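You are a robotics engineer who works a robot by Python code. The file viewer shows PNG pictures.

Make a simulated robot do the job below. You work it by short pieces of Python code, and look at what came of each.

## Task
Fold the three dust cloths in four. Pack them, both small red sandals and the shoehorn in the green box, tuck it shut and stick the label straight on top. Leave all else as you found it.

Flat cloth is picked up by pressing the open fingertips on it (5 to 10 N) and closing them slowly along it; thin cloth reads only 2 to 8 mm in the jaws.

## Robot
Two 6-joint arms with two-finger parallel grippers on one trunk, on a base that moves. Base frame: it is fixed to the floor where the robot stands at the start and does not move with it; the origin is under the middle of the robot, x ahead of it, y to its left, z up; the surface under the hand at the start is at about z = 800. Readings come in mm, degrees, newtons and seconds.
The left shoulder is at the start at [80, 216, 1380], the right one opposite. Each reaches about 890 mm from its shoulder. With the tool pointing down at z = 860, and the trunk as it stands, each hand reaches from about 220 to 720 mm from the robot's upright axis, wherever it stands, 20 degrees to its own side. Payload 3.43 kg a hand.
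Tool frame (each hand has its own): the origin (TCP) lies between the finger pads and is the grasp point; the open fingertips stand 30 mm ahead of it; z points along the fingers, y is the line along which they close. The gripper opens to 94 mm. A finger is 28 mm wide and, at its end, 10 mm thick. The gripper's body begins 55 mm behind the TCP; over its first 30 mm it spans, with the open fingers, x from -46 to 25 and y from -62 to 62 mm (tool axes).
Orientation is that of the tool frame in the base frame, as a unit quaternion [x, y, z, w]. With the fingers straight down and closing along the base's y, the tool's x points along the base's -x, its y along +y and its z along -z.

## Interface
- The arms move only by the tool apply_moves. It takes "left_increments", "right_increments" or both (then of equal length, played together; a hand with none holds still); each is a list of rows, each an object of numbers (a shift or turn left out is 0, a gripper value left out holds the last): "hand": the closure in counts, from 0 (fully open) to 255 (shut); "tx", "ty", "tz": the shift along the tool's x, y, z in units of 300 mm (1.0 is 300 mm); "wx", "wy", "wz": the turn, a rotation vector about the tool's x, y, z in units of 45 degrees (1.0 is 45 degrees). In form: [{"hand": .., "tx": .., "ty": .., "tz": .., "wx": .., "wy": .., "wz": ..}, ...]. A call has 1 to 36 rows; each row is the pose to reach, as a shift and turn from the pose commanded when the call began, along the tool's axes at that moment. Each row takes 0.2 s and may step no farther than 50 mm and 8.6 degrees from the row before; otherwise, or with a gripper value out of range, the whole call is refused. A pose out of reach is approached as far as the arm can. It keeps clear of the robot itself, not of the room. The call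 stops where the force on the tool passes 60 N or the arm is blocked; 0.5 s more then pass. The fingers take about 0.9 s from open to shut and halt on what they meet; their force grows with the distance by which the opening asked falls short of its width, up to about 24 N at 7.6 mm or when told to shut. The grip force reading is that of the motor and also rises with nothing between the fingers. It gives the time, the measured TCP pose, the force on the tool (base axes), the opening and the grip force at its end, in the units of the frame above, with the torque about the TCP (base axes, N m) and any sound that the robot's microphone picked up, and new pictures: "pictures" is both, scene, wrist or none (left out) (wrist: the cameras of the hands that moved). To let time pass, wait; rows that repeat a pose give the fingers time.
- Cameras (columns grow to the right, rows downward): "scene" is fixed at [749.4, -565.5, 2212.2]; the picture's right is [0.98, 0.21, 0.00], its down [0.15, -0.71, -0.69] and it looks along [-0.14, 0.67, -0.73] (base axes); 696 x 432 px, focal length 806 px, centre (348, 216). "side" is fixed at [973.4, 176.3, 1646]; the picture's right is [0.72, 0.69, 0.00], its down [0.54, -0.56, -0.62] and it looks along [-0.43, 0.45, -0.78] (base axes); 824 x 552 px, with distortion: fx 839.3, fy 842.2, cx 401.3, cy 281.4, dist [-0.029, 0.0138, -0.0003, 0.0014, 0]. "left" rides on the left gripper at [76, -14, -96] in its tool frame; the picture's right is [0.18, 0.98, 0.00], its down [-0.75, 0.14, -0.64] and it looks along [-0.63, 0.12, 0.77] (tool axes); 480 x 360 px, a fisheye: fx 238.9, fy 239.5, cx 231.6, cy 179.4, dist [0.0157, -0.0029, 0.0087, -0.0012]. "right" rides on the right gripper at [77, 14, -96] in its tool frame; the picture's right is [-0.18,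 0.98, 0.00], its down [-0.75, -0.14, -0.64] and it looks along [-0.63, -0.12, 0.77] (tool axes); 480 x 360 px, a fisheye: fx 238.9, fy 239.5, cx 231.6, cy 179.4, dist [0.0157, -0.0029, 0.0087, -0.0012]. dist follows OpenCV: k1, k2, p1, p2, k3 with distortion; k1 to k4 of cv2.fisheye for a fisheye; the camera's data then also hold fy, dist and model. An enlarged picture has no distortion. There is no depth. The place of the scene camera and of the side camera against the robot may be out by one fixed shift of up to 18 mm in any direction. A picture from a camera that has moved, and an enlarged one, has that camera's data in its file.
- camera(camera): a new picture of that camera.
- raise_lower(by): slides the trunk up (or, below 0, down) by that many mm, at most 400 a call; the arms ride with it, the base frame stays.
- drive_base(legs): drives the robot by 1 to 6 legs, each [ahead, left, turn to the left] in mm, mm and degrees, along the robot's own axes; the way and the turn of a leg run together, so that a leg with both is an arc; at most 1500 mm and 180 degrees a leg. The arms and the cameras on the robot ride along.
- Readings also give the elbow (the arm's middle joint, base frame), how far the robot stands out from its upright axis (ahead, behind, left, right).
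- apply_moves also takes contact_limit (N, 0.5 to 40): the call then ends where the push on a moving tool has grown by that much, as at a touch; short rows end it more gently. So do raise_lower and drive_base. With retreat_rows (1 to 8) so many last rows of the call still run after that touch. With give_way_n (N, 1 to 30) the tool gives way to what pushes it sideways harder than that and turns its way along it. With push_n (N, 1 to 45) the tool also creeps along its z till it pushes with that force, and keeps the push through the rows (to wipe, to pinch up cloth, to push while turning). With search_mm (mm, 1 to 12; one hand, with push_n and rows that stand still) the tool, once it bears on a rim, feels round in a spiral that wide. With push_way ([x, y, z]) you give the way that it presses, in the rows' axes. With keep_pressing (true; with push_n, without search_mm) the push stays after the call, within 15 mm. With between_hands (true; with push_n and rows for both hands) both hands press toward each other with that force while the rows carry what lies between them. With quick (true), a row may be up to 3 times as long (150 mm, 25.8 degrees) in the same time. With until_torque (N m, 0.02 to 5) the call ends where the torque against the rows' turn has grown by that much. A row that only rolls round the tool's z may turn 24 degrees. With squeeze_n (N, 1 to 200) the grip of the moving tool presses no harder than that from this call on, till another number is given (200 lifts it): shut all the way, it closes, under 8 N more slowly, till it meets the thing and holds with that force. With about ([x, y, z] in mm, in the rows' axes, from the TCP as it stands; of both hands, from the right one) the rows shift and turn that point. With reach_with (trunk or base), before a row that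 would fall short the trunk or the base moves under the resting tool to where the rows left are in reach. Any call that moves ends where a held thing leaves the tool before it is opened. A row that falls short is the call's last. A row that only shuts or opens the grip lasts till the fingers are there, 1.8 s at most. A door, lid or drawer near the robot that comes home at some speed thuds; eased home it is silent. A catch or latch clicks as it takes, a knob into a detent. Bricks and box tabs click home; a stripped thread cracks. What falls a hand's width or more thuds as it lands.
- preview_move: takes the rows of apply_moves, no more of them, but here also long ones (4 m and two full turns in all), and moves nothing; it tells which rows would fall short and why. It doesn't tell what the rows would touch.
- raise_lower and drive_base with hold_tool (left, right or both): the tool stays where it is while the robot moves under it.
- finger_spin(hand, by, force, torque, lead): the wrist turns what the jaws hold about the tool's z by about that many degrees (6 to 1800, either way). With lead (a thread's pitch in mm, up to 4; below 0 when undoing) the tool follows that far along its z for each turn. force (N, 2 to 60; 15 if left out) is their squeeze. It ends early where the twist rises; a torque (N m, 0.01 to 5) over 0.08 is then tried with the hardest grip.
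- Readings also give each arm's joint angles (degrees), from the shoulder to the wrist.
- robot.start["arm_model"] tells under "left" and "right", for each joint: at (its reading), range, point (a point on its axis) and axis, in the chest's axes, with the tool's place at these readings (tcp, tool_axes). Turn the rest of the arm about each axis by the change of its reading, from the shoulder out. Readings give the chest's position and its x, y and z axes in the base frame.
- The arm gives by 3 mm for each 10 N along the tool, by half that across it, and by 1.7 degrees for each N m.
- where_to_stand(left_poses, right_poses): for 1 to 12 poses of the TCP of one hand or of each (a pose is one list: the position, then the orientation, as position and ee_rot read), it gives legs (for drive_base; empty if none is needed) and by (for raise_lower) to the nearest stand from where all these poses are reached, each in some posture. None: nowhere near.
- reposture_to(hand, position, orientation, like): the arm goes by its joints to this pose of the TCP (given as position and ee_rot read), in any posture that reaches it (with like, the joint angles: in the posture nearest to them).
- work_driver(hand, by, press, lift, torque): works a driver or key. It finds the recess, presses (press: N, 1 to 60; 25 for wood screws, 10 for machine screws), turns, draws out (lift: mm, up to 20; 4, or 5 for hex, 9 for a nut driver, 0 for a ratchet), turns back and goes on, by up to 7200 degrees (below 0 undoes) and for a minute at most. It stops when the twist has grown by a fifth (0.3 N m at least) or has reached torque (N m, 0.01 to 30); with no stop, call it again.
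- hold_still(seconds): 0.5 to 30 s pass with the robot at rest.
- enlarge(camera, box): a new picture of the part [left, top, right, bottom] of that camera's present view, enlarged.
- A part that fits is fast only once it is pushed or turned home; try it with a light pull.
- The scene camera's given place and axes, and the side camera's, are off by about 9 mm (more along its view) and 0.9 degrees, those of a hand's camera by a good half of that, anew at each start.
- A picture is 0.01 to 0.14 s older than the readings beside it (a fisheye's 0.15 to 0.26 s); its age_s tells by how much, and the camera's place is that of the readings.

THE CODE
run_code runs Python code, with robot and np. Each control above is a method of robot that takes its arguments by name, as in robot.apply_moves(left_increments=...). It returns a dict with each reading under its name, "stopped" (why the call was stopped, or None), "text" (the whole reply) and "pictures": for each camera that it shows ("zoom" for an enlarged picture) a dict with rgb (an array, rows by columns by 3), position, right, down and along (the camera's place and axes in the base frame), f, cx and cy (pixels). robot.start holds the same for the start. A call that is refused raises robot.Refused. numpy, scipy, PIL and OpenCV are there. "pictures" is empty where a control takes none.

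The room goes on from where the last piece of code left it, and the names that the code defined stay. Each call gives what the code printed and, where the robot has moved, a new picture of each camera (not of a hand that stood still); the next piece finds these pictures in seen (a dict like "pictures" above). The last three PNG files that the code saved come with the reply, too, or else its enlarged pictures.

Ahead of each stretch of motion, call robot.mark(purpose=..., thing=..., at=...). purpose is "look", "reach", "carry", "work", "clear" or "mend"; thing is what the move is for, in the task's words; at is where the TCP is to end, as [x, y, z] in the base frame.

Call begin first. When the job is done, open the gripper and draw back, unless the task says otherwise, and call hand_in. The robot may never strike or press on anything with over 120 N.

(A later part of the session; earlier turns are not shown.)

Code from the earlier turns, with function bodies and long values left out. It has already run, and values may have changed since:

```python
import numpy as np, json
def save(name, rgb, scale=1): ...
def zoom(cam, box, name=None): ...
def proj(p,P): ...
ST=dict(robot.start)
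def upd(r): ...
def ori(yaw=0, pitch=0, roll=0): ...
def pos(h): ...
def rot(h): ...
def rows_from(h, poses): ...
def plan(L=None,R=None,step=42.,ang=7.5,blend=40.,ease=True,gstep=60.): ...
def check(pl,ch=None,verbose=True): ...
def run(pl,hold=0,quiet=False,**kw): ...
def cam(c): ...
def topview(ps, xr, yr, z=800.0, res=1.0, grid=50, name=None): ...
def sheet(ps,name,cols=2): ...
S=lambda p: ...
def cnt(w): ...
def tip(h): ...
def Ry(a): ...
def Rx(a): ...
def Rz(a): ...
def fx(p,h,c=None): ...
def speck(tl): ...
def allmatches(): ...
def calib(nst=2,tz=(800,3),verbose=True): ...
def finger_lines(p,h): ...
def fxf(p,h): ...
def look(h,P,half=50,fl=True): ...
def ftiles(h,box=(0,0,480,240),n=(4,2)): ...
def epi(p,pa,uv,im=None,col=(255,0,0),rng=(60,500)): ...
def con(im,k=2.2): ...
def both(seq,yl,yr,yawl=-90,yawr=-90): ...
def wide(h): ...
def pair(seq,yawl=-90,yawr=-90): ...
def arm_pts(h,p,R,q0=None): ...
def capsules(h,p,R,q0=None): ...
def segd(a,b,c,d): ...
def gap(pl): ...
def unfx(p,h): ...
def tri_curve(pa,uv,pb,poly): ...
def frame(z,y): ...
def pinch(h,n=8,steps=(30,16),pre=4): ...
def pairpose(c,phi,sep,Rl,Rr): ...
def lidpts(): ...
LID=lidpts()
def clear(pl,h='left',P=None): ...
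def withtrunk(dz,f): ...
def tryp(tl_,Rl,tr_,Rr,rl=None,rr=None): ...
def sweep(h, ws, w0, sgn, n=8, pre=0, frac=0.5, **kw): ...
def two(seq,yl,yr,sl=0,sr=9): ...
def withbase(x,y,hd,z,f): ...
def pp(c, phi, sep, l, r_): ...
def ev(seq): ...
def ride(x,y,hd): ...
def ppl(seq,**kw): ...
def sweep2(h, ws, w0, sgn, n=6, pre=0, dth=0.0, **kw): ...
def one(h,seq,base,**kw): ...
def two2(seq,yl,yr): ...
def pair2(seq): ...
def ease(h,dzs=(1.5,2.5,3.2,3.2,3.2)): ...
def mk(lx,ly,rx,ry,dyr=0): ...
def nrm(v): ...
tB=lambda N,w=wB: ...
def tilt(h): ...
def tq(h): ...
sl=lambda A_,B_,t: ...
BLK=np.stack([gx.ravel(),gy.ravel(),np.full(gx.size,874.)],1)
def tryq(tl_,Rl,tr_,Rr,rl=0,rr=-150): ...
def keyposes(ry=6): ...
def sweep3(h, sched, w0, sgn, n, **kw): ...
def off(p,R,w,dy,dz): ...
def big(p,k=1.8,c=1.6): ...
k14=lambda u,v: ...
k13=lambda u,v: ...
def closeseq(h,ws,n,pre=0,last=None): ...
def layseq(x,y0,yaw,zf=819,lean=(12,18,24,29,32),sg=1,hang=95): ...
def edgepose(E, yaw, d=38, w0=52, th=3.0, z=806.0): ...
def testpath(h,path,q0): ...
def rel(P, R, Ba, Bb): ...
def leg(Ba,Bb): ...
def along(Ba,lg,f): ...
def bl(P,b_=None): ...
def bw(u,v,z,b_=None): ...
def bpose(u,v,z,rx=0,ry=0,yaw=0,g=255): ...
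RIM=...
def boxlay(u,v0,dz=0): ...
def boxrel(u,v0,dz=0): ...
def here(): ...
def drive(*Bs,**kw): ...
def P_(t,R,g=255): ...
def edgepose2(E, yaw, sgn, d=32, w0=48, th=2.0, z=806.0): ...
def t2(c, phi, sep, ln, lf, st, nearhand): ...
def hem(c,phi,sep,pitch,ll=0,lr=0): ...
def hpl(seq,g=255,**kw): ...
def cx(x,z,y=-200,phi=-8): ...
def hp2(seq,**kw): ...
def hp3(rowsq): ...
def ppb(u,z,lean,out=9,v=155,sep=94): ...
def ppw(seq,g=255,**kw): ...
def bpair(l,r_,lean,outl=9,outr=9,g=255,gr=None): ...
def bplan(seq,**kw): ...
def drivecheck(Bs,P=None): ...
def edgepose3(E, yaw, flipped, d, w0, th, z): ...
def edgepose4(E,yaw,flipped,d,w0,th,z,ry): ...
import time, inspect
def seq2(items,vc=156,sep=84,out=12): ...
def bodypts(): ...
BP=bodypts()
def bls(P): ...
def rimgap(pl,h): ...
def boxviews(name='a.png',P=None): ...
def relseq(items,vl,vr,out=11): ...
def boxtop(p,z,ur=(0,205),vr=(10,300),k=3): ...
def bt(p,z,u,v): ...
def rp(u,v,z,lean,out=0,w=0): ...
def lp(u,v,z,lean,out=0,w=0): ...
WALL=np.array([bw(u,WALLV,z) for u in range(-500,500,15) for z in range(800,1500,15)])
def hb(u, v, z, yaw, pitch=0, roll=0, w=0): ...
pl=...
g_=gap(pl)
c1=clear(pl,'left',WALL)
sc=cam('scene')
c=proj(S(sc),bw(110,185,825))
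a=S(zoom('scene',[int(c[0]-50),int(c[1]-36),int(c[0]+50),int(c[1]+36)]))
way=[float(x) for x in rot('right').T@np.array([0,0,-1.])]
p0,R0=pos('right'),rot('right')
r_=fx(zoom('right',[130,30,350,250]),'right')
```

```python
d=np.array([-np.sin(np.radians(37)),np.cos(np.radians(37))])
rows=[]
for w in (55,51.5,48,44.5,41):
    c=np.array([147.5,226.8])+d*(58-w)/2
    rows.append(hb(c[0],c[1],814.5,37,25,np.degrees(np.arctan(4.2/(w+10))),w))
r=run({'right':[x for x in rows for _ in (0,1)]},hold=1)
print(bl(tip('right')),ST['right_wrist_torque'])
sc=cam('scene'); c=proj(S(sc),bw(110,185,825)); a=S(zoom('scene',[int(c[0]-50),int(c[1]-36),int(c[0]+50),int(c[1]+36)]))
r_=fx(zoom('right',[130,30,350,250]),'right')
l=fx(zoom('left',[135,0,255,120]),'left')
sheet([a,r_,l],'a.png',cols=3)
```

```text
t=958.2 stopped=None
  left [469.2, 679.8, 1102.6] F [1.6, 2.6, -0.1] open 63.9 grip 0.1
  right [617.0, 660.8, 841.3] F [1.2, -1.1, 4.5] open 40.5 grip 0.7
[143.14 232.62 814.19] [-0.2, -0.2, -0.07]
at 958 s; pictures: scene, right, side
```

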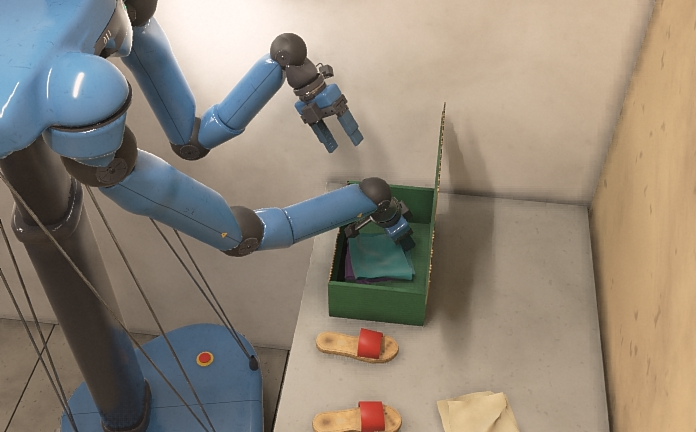

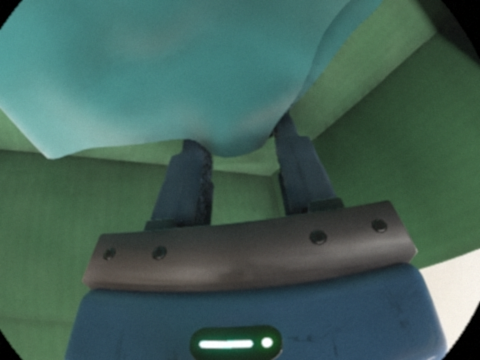

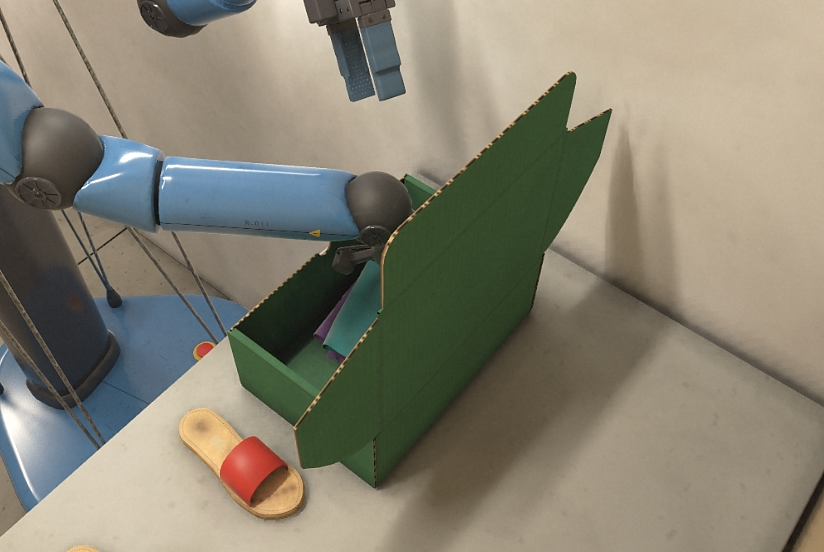

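```python
sheet([a,r_,l],'b.png',cols=2)
save('c.png',np.hstack([boxtop(p,815,k=3) for p in (a,l)]))
```

```text
at 958 s; pictures: b.png, c.png
```

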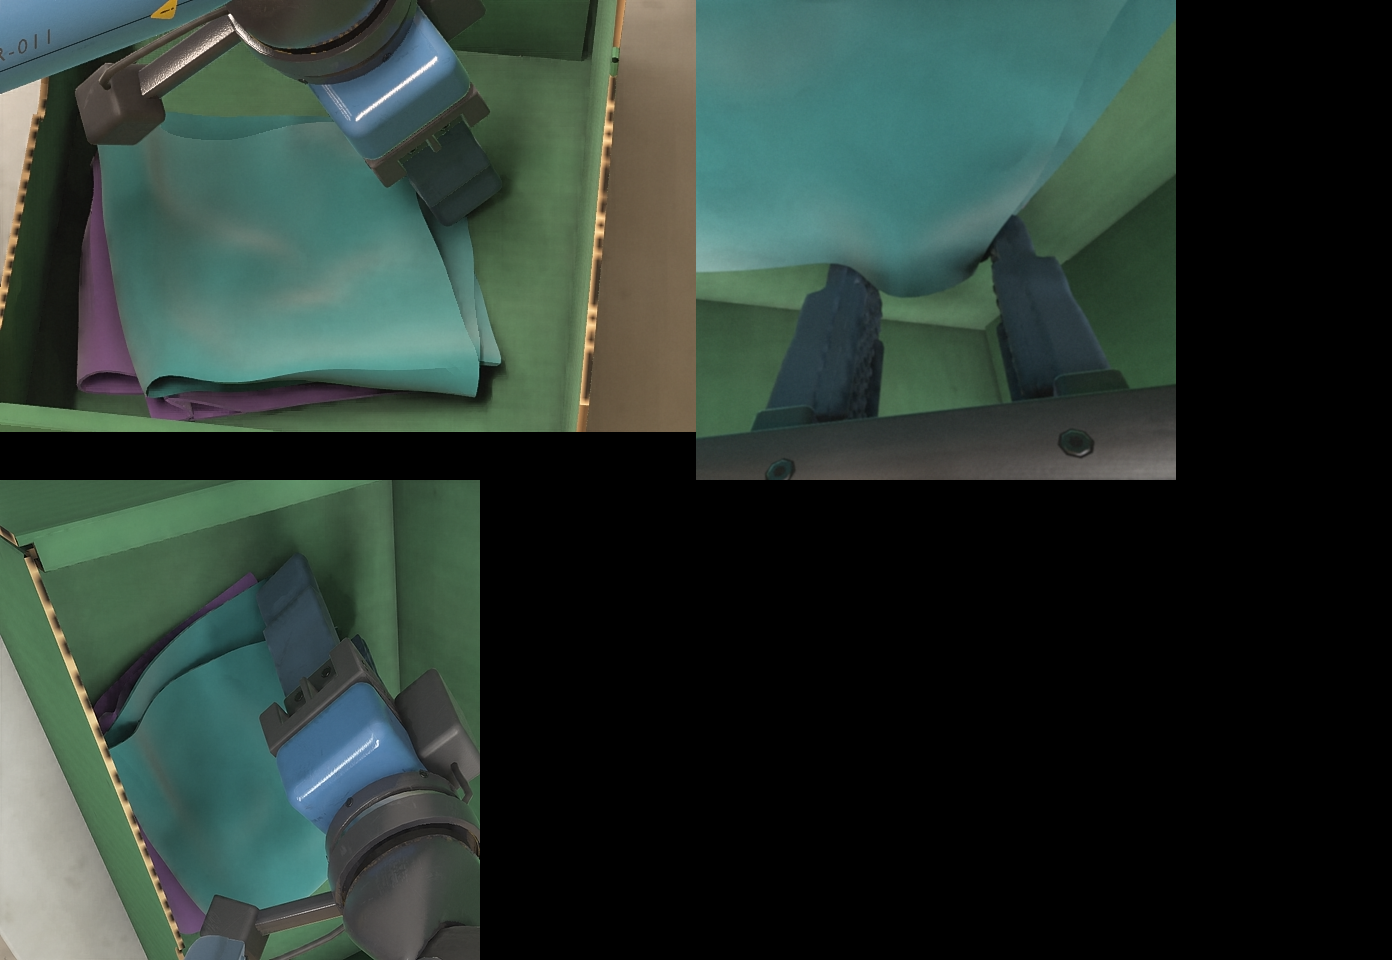

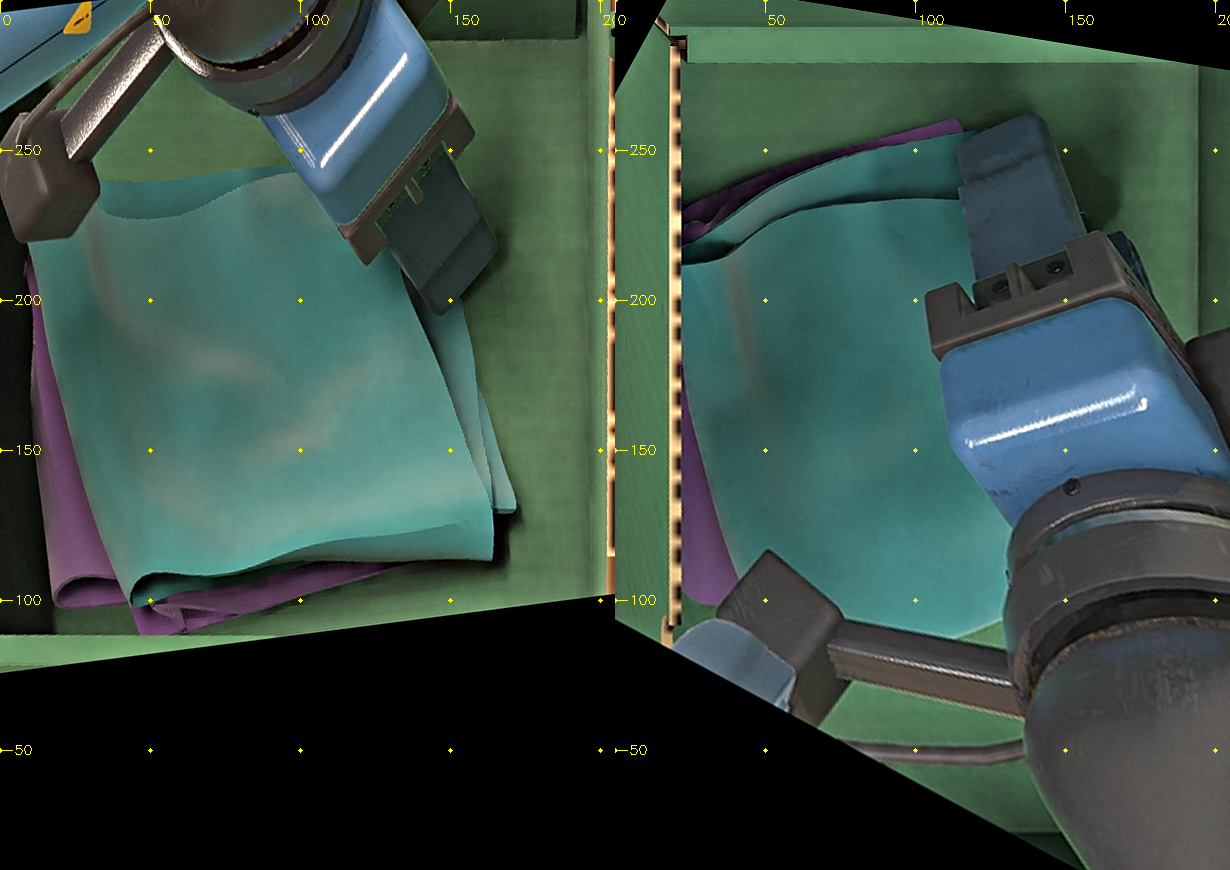

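```python
rows=[]
for w in (45,49,53,57,60):
    c=np.array([147.5,226.8])+d*(58-w)/2
    rows.append(hb(c[0],c[1],814.2,37,25,np.degrees(np.arctan(4.2/(w+10))),w))
c0=np.array([148.1,226.0])
for s in np.linspace(0,1,7)[1:]:
    c=c0+s*(np.array([164.,208])-c0); rows.append(hb(c[0],c[1],814.2+0.4*s,37-11*s,25+2*s,3.5,60))
pl={'right':rows}
Q=bls(rows[-1][0]+BP@rows[-1][1].T); print(np.round(Q.min(0)),np.round(Q.max(0)))
assert Q.max(0)[0]<198
r=run(pl,hold=1)
print(bl(tip('right')))
sc=cam('scene'); c=proj(S(sc),bw(110,175,825)); a=S(zoom('scene',[int(c[0]-50),int(c[1]-36),int(c[0]+50),int(c[1]+36)]))
l=fx(zoom('left',[135,0,255,120]),'left')
save('c.png',np.hstack([boxtop(p,815,k=3) for p in (a,l)]))
```

```text
[ 72. 115. 875.] [196. 259. 942.]
t=961.5 stopped=None
  left [469.0, 680.2, 1102.5] F [1.5, 2.7, -0.2] open 63.9 grip 0.1
  right [635.4, 641.2, 841.3] F [-0.2, 2.5, 4.3] open 59.4 grip 0.0
[162.65 210.05 814.62]
at 962 s; pictures: scene, right, side, c.png
```

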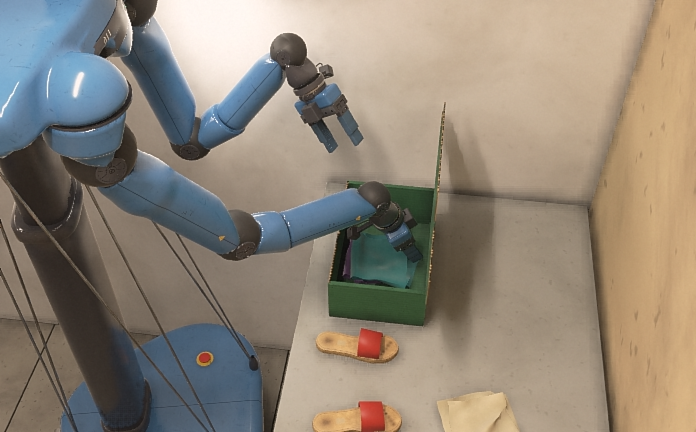

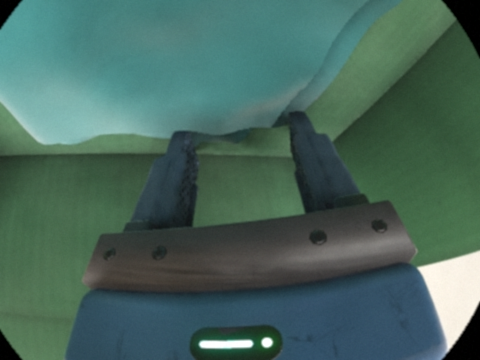

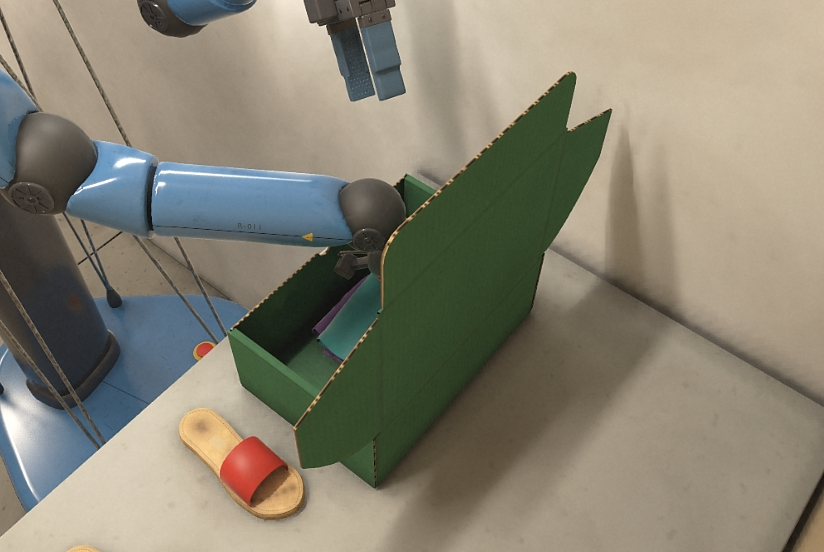

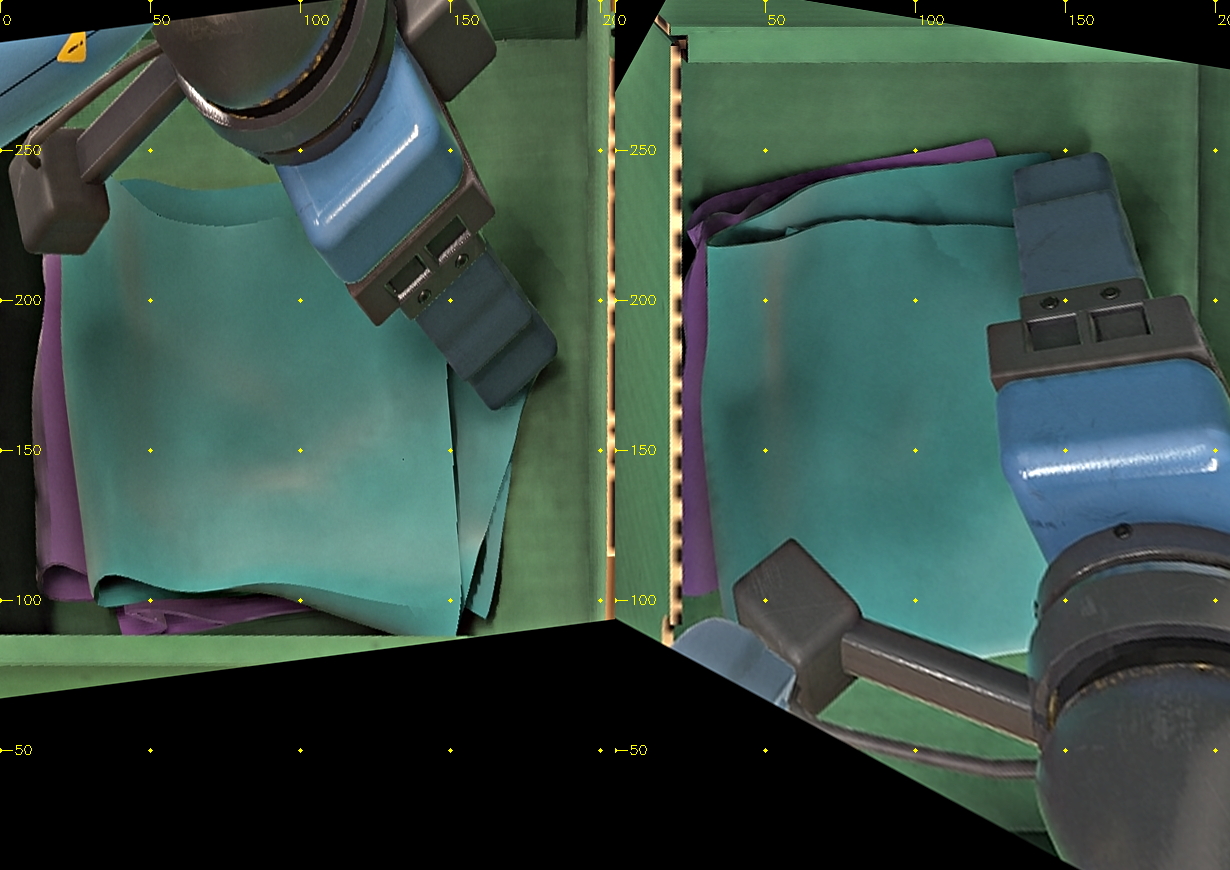

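```python
import dis,io
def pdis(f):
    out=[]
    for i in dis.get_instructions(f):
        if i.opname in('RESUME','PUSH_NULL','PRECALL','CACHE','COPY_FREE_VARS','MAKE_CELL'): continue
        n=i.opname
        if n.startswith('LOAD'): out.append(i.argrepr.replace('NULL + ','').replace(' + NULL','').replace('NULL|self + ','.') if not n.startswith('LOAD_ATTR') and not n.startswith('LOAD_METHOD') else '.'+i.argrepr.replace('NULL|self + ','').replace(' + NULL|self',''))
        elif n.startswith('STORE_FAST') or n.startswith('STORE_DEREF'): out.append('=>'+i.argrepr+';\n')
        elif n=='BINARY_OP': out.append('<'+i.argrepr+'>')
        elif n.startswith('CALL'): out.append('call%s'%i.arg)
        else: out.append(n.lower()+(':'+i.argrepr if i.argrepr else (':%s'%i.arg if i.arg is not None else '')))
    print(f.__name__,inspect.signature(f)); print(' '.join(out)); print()
for f in (edgepose4,sweep3,rows_from,run,drivecheck): pdis(f)
```

```text
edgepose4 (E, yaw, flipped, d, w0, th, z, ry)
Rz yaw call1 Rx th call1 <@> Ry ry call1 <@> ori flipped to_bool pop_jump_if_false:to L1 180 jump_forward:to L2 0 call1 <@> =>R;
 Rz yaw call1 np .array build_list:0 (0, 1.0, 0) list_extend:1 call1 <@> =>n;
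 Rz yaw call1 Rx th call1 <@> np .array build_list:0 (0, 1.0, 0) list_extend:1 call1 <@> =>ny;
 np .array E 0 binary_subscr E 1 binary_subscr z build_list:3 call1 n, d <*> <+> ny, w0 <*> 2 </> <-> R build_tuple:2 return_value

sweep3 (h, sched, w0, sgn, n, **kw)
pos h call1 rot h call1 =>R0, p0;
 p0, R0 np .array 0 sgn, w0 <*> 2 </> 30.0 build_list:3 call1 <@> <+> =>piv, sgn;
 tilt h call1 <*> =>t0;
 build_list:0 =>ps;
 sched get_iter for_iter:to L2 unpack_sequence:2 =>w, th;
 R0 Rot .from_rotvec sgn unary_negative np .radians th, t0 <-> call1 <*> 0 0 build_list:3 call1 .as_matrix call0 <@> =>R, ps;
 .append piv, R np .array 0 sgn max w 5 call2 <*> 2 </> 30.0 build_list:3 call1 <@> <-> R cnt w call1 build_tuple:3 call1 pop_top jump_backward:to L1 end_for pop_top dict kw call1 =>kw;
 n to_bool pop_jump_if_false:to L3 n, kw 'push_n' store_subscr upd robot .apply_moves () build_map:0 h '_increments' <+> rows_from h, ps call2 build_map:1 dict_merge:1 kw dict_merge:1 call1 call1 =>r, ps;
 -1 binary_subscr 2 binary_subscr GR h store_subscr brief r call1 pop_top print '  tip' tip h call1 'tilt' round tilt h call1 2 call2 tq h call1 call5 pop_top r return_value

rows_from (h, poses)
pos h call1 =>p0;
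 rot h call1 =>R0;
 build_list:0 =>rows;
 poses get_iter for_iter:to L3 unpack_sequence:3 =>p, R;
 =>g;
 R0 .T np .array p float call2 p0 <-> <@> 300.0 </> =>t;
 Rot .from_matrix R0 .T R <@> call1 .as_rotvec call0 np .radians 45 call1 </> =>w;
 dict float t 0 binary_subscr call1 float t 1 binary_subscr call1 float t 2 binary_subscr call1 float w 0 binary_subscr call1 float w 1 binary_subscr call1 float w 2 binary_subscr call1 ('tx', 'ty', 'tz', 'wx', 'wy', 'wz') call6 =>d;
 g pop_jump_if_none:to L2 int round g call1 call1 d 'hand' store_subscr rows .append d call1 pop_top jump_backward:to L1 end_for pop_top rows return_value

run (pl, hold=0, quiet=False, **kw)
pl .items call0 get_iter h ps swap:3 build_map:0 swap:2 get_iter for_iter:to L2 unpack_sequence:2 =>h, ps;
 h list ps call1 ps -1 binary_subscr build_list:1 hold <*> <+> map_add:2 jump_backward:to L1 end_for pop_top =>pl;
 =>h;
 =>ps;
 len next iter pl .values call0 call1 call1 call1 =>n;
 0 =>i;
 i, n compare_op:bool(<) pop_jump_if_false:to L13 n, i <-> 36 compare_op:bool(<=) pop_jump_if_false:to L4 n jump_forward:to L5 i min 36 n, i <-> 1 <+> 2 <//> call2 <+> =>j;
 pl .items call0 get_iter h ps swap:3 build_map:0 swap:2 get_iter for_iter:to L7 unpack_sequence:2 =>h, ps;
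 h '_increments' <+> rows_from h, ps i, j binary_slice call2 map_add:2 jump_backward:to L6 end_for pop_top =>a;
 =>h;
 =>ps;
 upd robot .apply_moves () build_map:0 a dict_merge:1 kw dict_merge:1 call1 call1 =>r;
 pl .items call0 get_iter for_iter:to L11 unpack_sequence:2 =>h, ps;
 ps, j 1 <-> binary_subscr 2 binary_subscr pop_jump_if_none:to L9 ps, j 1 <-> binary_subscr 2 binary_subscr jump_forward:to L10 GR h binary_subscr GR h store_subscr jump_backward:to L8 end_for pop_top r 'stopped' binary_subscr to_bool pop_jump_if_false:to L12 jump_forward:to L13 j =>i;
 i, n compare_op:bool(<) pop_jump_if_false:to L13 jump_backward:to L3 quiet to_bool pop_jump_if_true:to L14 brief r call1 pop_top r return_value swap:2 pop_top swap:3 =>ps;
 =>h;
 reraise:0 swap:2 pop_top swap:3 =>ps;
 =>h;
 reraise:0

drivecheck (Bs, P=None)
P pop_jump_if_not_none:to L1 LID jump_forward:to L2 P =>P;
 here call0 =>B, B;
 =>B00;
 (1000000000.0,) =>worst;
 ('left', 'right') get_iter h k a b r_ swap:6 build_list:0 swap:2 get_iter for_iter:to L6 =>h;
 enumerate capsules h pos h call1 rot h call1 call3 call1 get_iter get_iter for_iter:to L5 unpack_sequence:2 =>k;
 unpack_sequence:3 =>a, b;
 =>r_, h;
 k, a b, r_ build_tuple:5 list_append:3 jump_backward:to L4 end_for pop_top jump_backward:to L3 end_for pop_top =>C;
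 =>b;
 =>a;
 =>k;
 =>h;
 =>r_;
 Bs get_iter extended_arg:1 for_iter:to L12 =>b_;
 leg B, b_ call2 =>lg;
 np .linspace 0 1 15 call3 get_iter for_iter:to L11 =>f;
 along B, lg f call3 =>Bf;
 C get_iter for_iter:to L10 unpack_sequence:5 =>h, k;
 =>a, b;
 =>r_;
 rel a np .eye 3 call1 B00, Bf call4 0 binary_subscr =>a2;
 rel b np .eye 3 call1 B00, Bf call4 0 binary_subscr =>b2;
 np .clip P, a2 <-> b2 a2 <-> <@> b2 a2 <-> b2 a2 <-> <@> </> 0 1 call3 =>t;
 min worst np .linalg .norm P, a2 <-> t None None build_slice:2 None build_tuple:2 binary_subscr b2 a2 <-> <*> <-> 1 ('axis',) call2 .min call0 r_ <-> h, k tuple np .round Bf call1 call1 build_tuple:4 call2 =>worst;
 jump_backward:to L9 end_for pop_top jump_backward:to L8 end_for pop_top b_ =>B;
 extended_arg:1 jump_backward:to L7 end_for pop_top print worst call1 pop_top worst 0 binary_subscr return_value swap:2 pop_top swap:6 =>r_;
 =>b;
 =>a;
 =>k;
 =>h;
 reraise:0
at 962 s; pictures: none, as the robot has not moved
```

```python
pdis(withbase); pdis(tryq)
E0=np.array([818.,138]); E1=np.array([943.,205]); ed=(E1-E0)/np.linalg.norm(E1-E0); yawc=np.degrees(np.arctan2(ed[1],ed[0])); print(yawc)
def test():
    tR,RR=edgepose4(E0+ed*24,yawc,False,55,70,2.3,808,0)
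    tL,RL=edgepose4(E0+ed*118,yawc,True,50,65,2.3,808,0)
    nn=np.array([-ed[1],ed[0]])
    tR2=np.r_[E0+ed*24+nn*45,812]; RR2=Rz(yawc)@Rx(32)@Ry(8)@ori(0)
    wait=P_(np.r_[E0+ed*118+nn*110,900],Rz(yawc)@Rx(-15)@ori(180),80)
    pl={'left':[wait,P_(tL,RL,80)],'right':[P_(tR,RR,80),P_(tR2,RR2,255)]}
    check(pl); gap(pl); clear(pl,'left',LID); clear(pl,'right',BLK)
for B in [(286,0,6),(286,50,0),(282,90,-4),(286,40,8)]:
    print('---',B); withbase(*B,1320,test)
```

```text
withbase (x, y, hd, z, f)
list ST 'chest position' binary_subscr call1 ST 'chest axes' binary_subscr get_iter v swap:2 build_list:0 swap:2 get_iter for_iter:to L2 =>v;
 list v call1 list_append:2 jump_backward:to L1 end_for pop_top =>o2;
 =>v;
 =>o1;
 mkch x, y hd, z call4 unpack_sequence:2 =>c, R;
 list c call1 ST 'chest position' store_subscr R .T get_iter v swap:2 build_list:0 swap:2 get_iter for_iter:to L4 =>v;
 list v call1 list_append:2 jump_backward:to L3 end_for pop_top swap:2 =>v;
 ST 'chest axes' store_subscr f call0 o1, o2 swap:2 ST 'chest position' store_subscr ST 'chest axes' store_subscr return_value swap:2 pop_top swap:2 =>v;
 reraise:0 swap:2 pop_top swap:2 =>v;
 reraise:0 push_exc_info o1, o2 swap:2 ST 'chest position' store_subscr ST 'chest axes' store_subscr reraise:0 copy:3 pop_except reraise:1

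tryq (tl_, Rl, tr_, Rr, rl=0, rr=-150)
build_list:0 =>out;
 build_map:0 =>pl;
 build_map:0 =>sav;
 'left' tl_, Rl rl build_tuple:4 'right' tr_, Rr rr build_tuple:4 build_tuple:2 get_iter for_iter:to L4 unpack_sequence:4 =>h, t_;
 =>R_, r0;
 ik h tcp t_, R_ call2 R_, h 'left' compare_op:bool(==) pop_jump_if_false:to L2 0 jump_forward:to L3 -20 30 0 60 0 -90 r0 build_list:7 call4 unpack_sequence:2 =>q, e;
 ST h '_joint angles' <+> binary_subscr sav, h store_subscr list q call1 ST h '_joint angles' <+> store_subscr tcp t_, R_ call2 R_ 0 build_tuple:3 build_list:1 pl, h store_subscr out .append '%s e%.0f q4 %.0f q7 %.0f' h 0 binary_subscr e, q 3 binary_subscr q 6 binary_subscr build_tuple:4 <%> call1 pop_top jump_backward:to L1 end_for pop_top 0 None import_name:io =>io;
 0 None import_name:contextlib =>contextlib;
 contextlib .redirect_stdout io .StringIO call0 call1 before_with pop_top gap pl call1 =>g_;
 clear pl call1 =>c1;
 clear pl 'right' BLK call3 =>c2;
 clear pl 'left' BLK call3 =>c3;
 None None None call2 pop_top sav get_iter for_iter:to L7 =>h, sav;
 h binary_subscr ST h '_joint angles' <+> store_subscr jump_backward:to L6 end_for pop_top print '  ' out 'gap %.0f lid %.0f blkR %.0f blkL %.0f' g_ c1 c2 c3 build_tuple:4 <%> call3 pop_top return_const:None push_exc_info with_except_start to_bool pop_jump_if_true:to L8 reraise:2 pop_top pop_except pop_top pop_top jump_backward_no_interrupt:to L5 copy:3 pop_except reraise:1

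28.19130837379314
--- (286, 0, 6)
left 2 rows; worst ik err 0.0 
   qmin [  -8.17   29.5     0.     54.12   -1.98 -111.07 -159.31] qmax [   7.71   38.94    0.     86.13   15.58  -94.22 -149.77] 
   qend [  -8.17   38.94    0.     54.12   -1.98  -94.22 -149.77]
right 2 rows; worst ik err 0.0 
   qmin [-33.27  30.14   0.    53.83   2.26 -92.49   4.02] qmax [-24.54  39.09   0.    63.65  31.43 -84.    11.19] 
   qend [-24.54  30.14   0.    63.65  31.43 -84.     4.02]
least gap between arms 1 (parts 5,5) at row 1
left arm to obstacle: -14 (part 1, row 0)
right arm to obstacle: 118 (part 1, row 1)
--- (286, 50, 0)
left 2 rows; worst ik err 0.0 
   qmin [  -6.67   24.81    0.     61.78   -1.9  -113.05 -154.43] qmax [   9.41   34.61    0.     93.94   15.45  -97.71 -145.37] 
   qend [  -6.67   34.61    0.     61.78   -1.9   -97.71 -145.37]
right 2 rows; worst ik err 0.0 
   qmin [-34.71  30.23   0.    56.61   2.29 -93.9   -0.23] qmax [-25.58  37.54   0.    63.49  32.1  -86.55   6.68] 
   qend [-25.58  30.23   0.    63.49  32.1  -86.55  -0.23]
least gap between arms 1 (parts 5,5) at row 1
left arm to obstacle: -26 (part 1, row 0)
right arm to obstacle: 131 (part 1, row 1)
--- (282, 90, -4)
left 2 rows; worst ik err 0.0 
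   qmin [  -6.31   22.59    0.     63.8    -1.81 -113.45 -150.49] qmax [   9.52   33.44    0.     97.5    15.09  -98.68 -141.75] 
   qend [  -6.31   33.44    0.     63.8    -1.81  -98.68 -141.75]
right 2 rows; worst ik err 0.0 
   qmin [-34.7   31.     0.    57.68   2.3  -94.53  -4.09] qmax [-25.34  36.94   0.    62.21  32.53 -88.38   2.69] 
   qend [-25.34  31.     0.    62.21  32.53 -88.38  -4.09]
least gap between arms 1 (parts 5,5) at row 1
left arm to obstacle: -35 (part 1, row 0)
right arm to obstacle: 144 (part 1, row 1)
--- (286, 40, 8)
left 2 rows; worst ik err 0.0 
   qmin [ -14.23   29.41    0.     49.2    -1.89 -110.   -154.87] qmax [   0.96   41.63    0.     86.28   15.08  -92.14 -145.63] 
   qend [ -14.23   41.63    0.     49.2    -1.89  -92.14 -145.63]
right 2 rows; worst ik err 0.0 
   qmin [-28.19  24.94   0.    65.97   2.29 -97.83   2.46] qmax [-18.69  32.17   0.    72.11  31.89 -88.78   8.31] 
   qend [-18.69  24.94   0.    72.11  31.89 -88.78   2.46]
least gap between arms 1 (parts 5,5) at row 1
left arm to obstacle: -24 (part 1, row 0)
right arm to obstacle: 115 (part 1, row 1)
at 962 s; pictures: none, as the robot has not moved
```

```python
nn=np.array([-ed[1],ed[0]])
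def test():
    tR,RR=edgepose4(E0+ed*24,yawc,False,55,70,2.3,808,0)
    for wt,yw,pt in [((680,230,990),-140,35),((720,235,1000),-140,35),((700,210,1000),-130,40),((660,220,970),-140,30)]:
        wait=P_(np.array(wt,float),Rz(6)@Ry(pt)@ori(yw-6),80)
        pl={'left':[wait],'right':[P_(tR,RR,80)]}
        print(wt); check(pl); gap(pl); clear(pl,'left',LID)
withbase(286,10,5,1320,test)
```

```text
(680, 230, 990)
left 1 rows; worst ik err 24.2 
   qmin [  -9.85   -7.89    0.    147.     -6.77 -105.69 -138.78] qmax [  -9.85   -7.89    0.    147.     -6.77 -105.69 -138.78] 
   qend [  -9.85   -7.89    0.    147.     -6.77 -105.69 -138.78]
right 1 rows; worst ik err 0.0 
   qmin [-33.41  38.54   0.    54.83   2.26 -92.97  10.34] qmax [-33.41  38.54   0.    54.83   2.26 -92.97  10.34] 
   qend [-33.41  38.54   0.    54.83   2.26 -92.97  10.34]
least gap between arms 66 (parts 4,1) at row 0
left arm to obstacle: 87 (part 6, row 0)
(720, 235, 1000)
left 1 rows; worst ik err 0.0 
   qmin [  -7.57   -2.11    0.    146.32   -5.2  -109.44 -140.69] qmax [  -7.57   -2.11    0.    146.32   -5.2  -109.44 -140.69] 
   qend [  -7.57   -2.11    0.    146.32   -5.2  -109.44 -140.69]
right 1 rows; worst ik err 0.0 
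   qmin [-33.41  38.54   0.    54.83   2.26 -92.97  10.34] qmax [-33.41  38.54   0.    54.83   2.26 -92.97  10.34] 
   qend [-33.41  38.54   0.    54.83   2.26 -92.97  10.34]
least gap between arms 50 (parts 4,1) at row 0
left arm to obstacle: 75 (part 6, row 0)
(700, 210, 1000)
left 1 rows; worst ik err 17.6 
   qmin [ -15.85   -7.88    0.    147.    -11.36 -100.86 -124.96] qmax [ -15.85   -7.88    0.    147.    -11.36 -100.86 -124.96] 
   qend [ -15.85   -7.88    0.    147.    -11.36 -100.86 -124.96]
right 1 rows; worst ik err 0.0 
   qmin [-33.41  38.54   0.    54.83   2.26 -92.97  10.34] qmax [-33.41  38.54   0.    54.83   2.26 -92.97  10.34] 
   qend [-33.41  38.54   0.    54.83   2.26 -92.97  10.34]
least gap between arms 49 (parts 4,1) at row 0
left arm to obstacle: 96 (part 6, row 0)
(660, 220, 970)
left 1 rows; worst ik err 20.5 
   qmin [ -12.24   -9.96    0.    147.     -7.23 -108.7  -136.68] qmax [ -12.24   -9.96    0.    147.     -7.23 -108.7  -136.68] 
   qend [ -12.24   -9.96    0.    147.     -7.23 -108.7  -136.68]
right 1 rows; worst ik err 0.0 
   qmin [-33.41  38.54   0.    54.83   2.26 -92.97  10.34] qmax [-33.41  38.54   0.    54.83   2.26 -92.97  10.34] 
   qend [-33.41  38.54   0.    54.83   2.26 -92.97  10.34]
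least gap between arms 62 (parts 4,1) at row 0
left arm to obstacle: 87 (part 6, row 0)
at 962 s; pictures: none, as the robot has not moved
```

```python
pl=plan(R=[hb(158,207,835,27,27,3,62),hb(130,160,915,30,27,0,70),hb(95,100,1000,34,25,0,72)],step=42)
n=len(pl['right'])
check(pl); g_=gap({'left':[(pos('left'),rot('left'),80)]*n,**pl}); c1=clear(pl,'right',LID); c2=clear(pl,'right',RIM)
assert g_>10 and c1>8 and c2>5
robot.mark(purpose='clear',thing='teal dust cloth',at=[float(x) for x in pl['right'][-1][0]])
r=run(pl,hold=0)
print(drivecheck([(90,140,6.),(286,10,5.)]), drivecheck([(90,140,6.),(286,10,5.)],WALL))
sc=cam('scene'); c=proj(S(sc),bw(100,165,825)); a=S(zoom('scene',[int(c[0]-50),int(c[1]-36),int(c[0]+50),int(c[1]+36)]))
l=fx(zoom('left',[135,0,255,120]),'left')
save('c.png',np.hstack([boxtop(p,815,k=3) for p in (a,l)]))
```

```text
right 7 rows; worst ik err 0.0 
   qmin [ -26.31   13.07    0.     63.99   -3.32 -101.25   -1.28] qmax [-19.76  24.68   0.   113.15   0.69 -61.68  13.63] 
   qend [ -19.76   13.07    0.    113.15    0.69 -101.25   -1.28]
least gap between arms 61 (parts 7,1) at row 1
right arm to obstacle: 31 (part 7, row 0)
right arm to obstacle: 11 (part 6, row 0)
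t=963.5 stopped=None
  left [469.4, 680.2, 1102.4] F [0.0, 0.7, 0.4] open 63.9 grip 0.0
  right [576.9, 526.0, 1025.6] F [2.3, -1.9, 0.5] open 71.4 grip 0.1
(np.float64(73.00703821116626), 'right', 7, (np.float64(78.0), np.float64(281.0), np.float64(11.0)))
(np.float64(34.198396903003285), 'left', 6, (np.float64(52.0), np.float64(421.0), np.float64(17.0)))
73.00703821116626 34.198396903003285
at 963 s; pictures: scene, right, side, c.png
```

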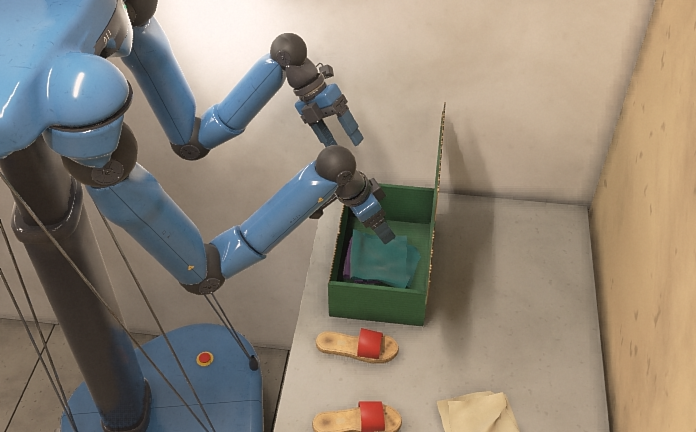

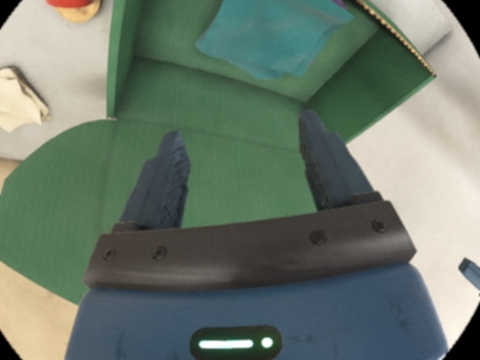

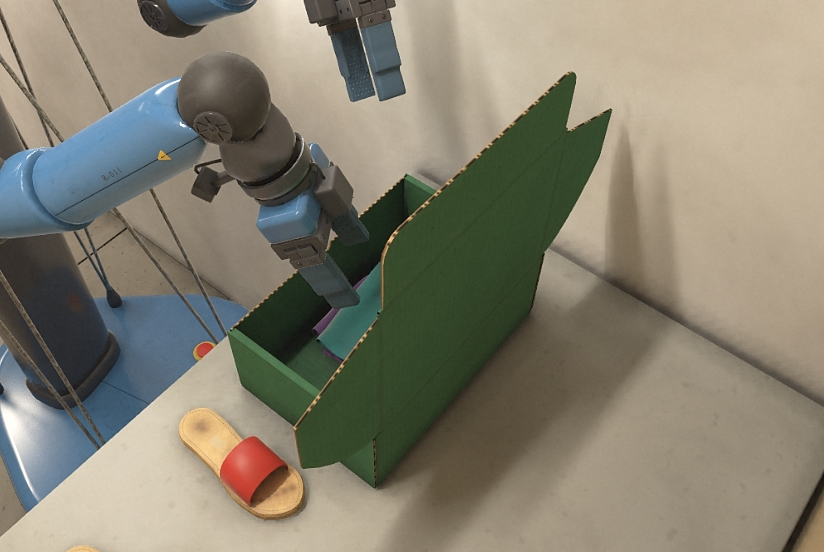

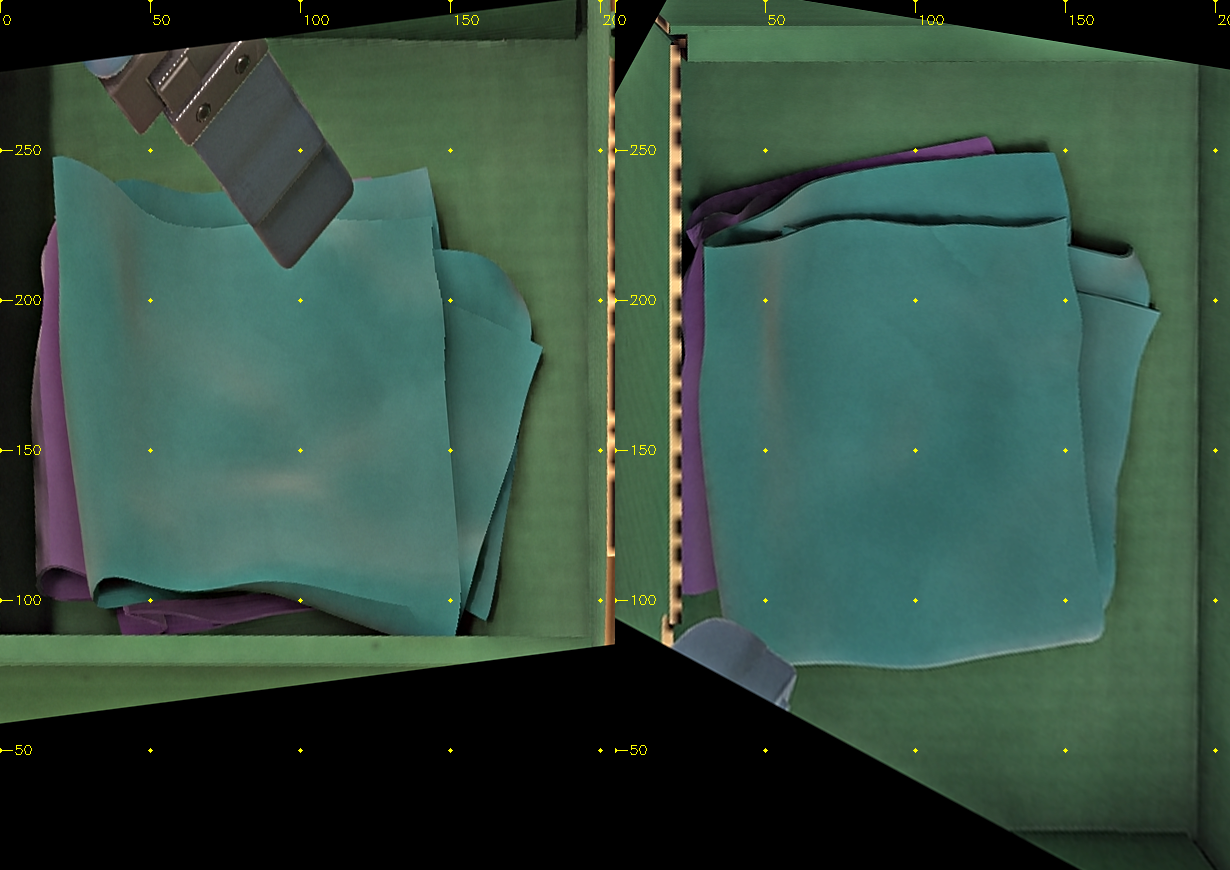

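```python
robot.mark(purpose='reach',thing='cream dust cloth',at=[830.,168.,838.])
drive((90,140,6.),(286,10,5.))
print(here(),tip('left'),tip('right'))
r=upd(robot.raise_lower(by=-75)); print(ST['chest position'],tip('left'),tip('right'))
Ec=np.array([850,225,812.])
lr=look('right',Ec,110,False); ll=look('left',Ec,110,False)
sheet([lr,ll],'a.png')
```

```text
t=967.9 stopped=None
  left [749.0, 179.0, 1102.2] F [-0.3, 0.6, 1.2] open 63.9 grip 0.0
  right [823.9, 6.9, 1024.9] F [-0.5, -0.3, 0.6] open 71.4 grip 0.0
base [286.9, 7.8, 5.3] chest [288.9, 7.4, 1399.6]
(288.9, 7.4, 5.405564354674817) [ 763.94  169.51 1077.98] [835.14  12.6  997.68]
[287.7, 8.2, 1324.7] [ 763.32  170.2  1004.03] [834.56  13.44 923.97]
at 969 s; pictures: scene, right, left, side, a.png
```

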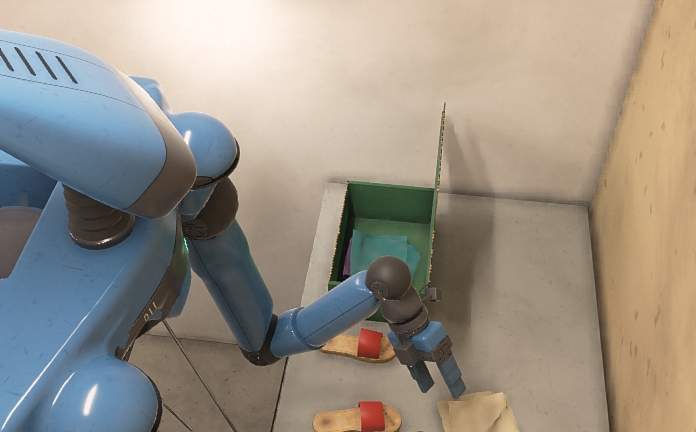

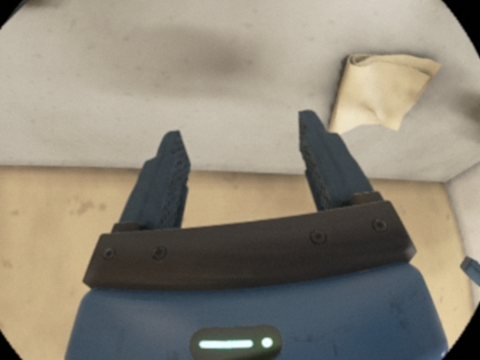

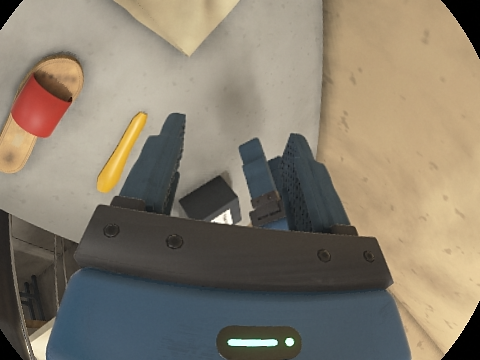

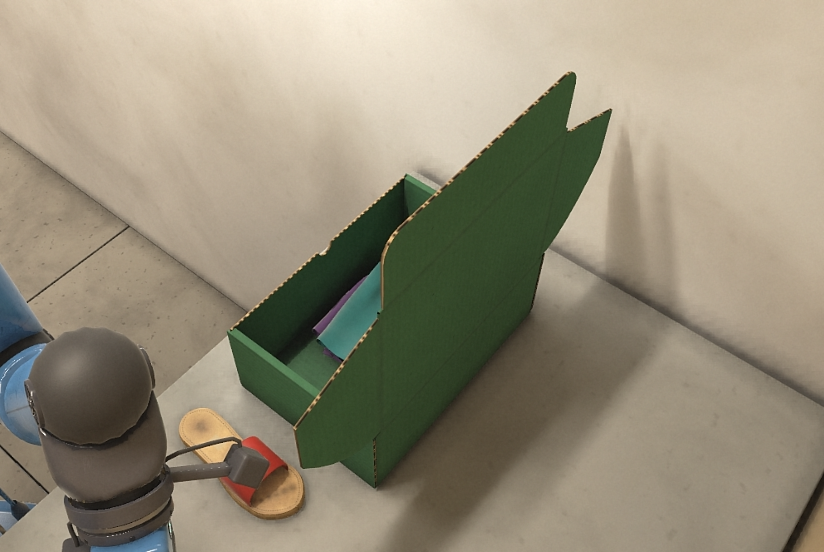

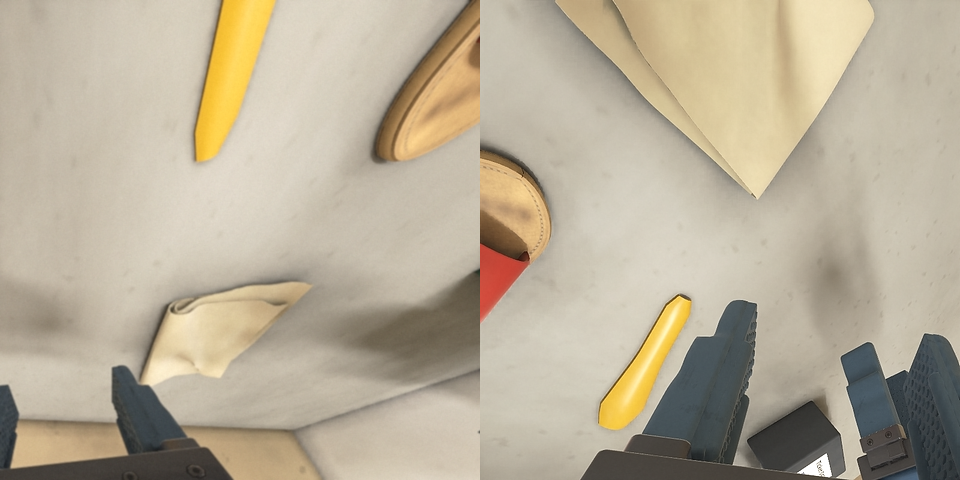

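```python
zr=fx(zoom('right',[322,35,447,160]),'right'); save('a.png',con(zr['rgb'],1.8),2)
sc=cam('scene'); a=S(zoom('scene',[430,378,526,432]))
zl=fx(zoom('left',[100,0,250,70]),'left')
print(type(topview([zr,a,zl],(730,970),(110,330),z=810,res=0.5,name='b.png')))
```

```text
<class 'numpy.ndarray'>
at 969 s; pictures: a.png, b.png
```

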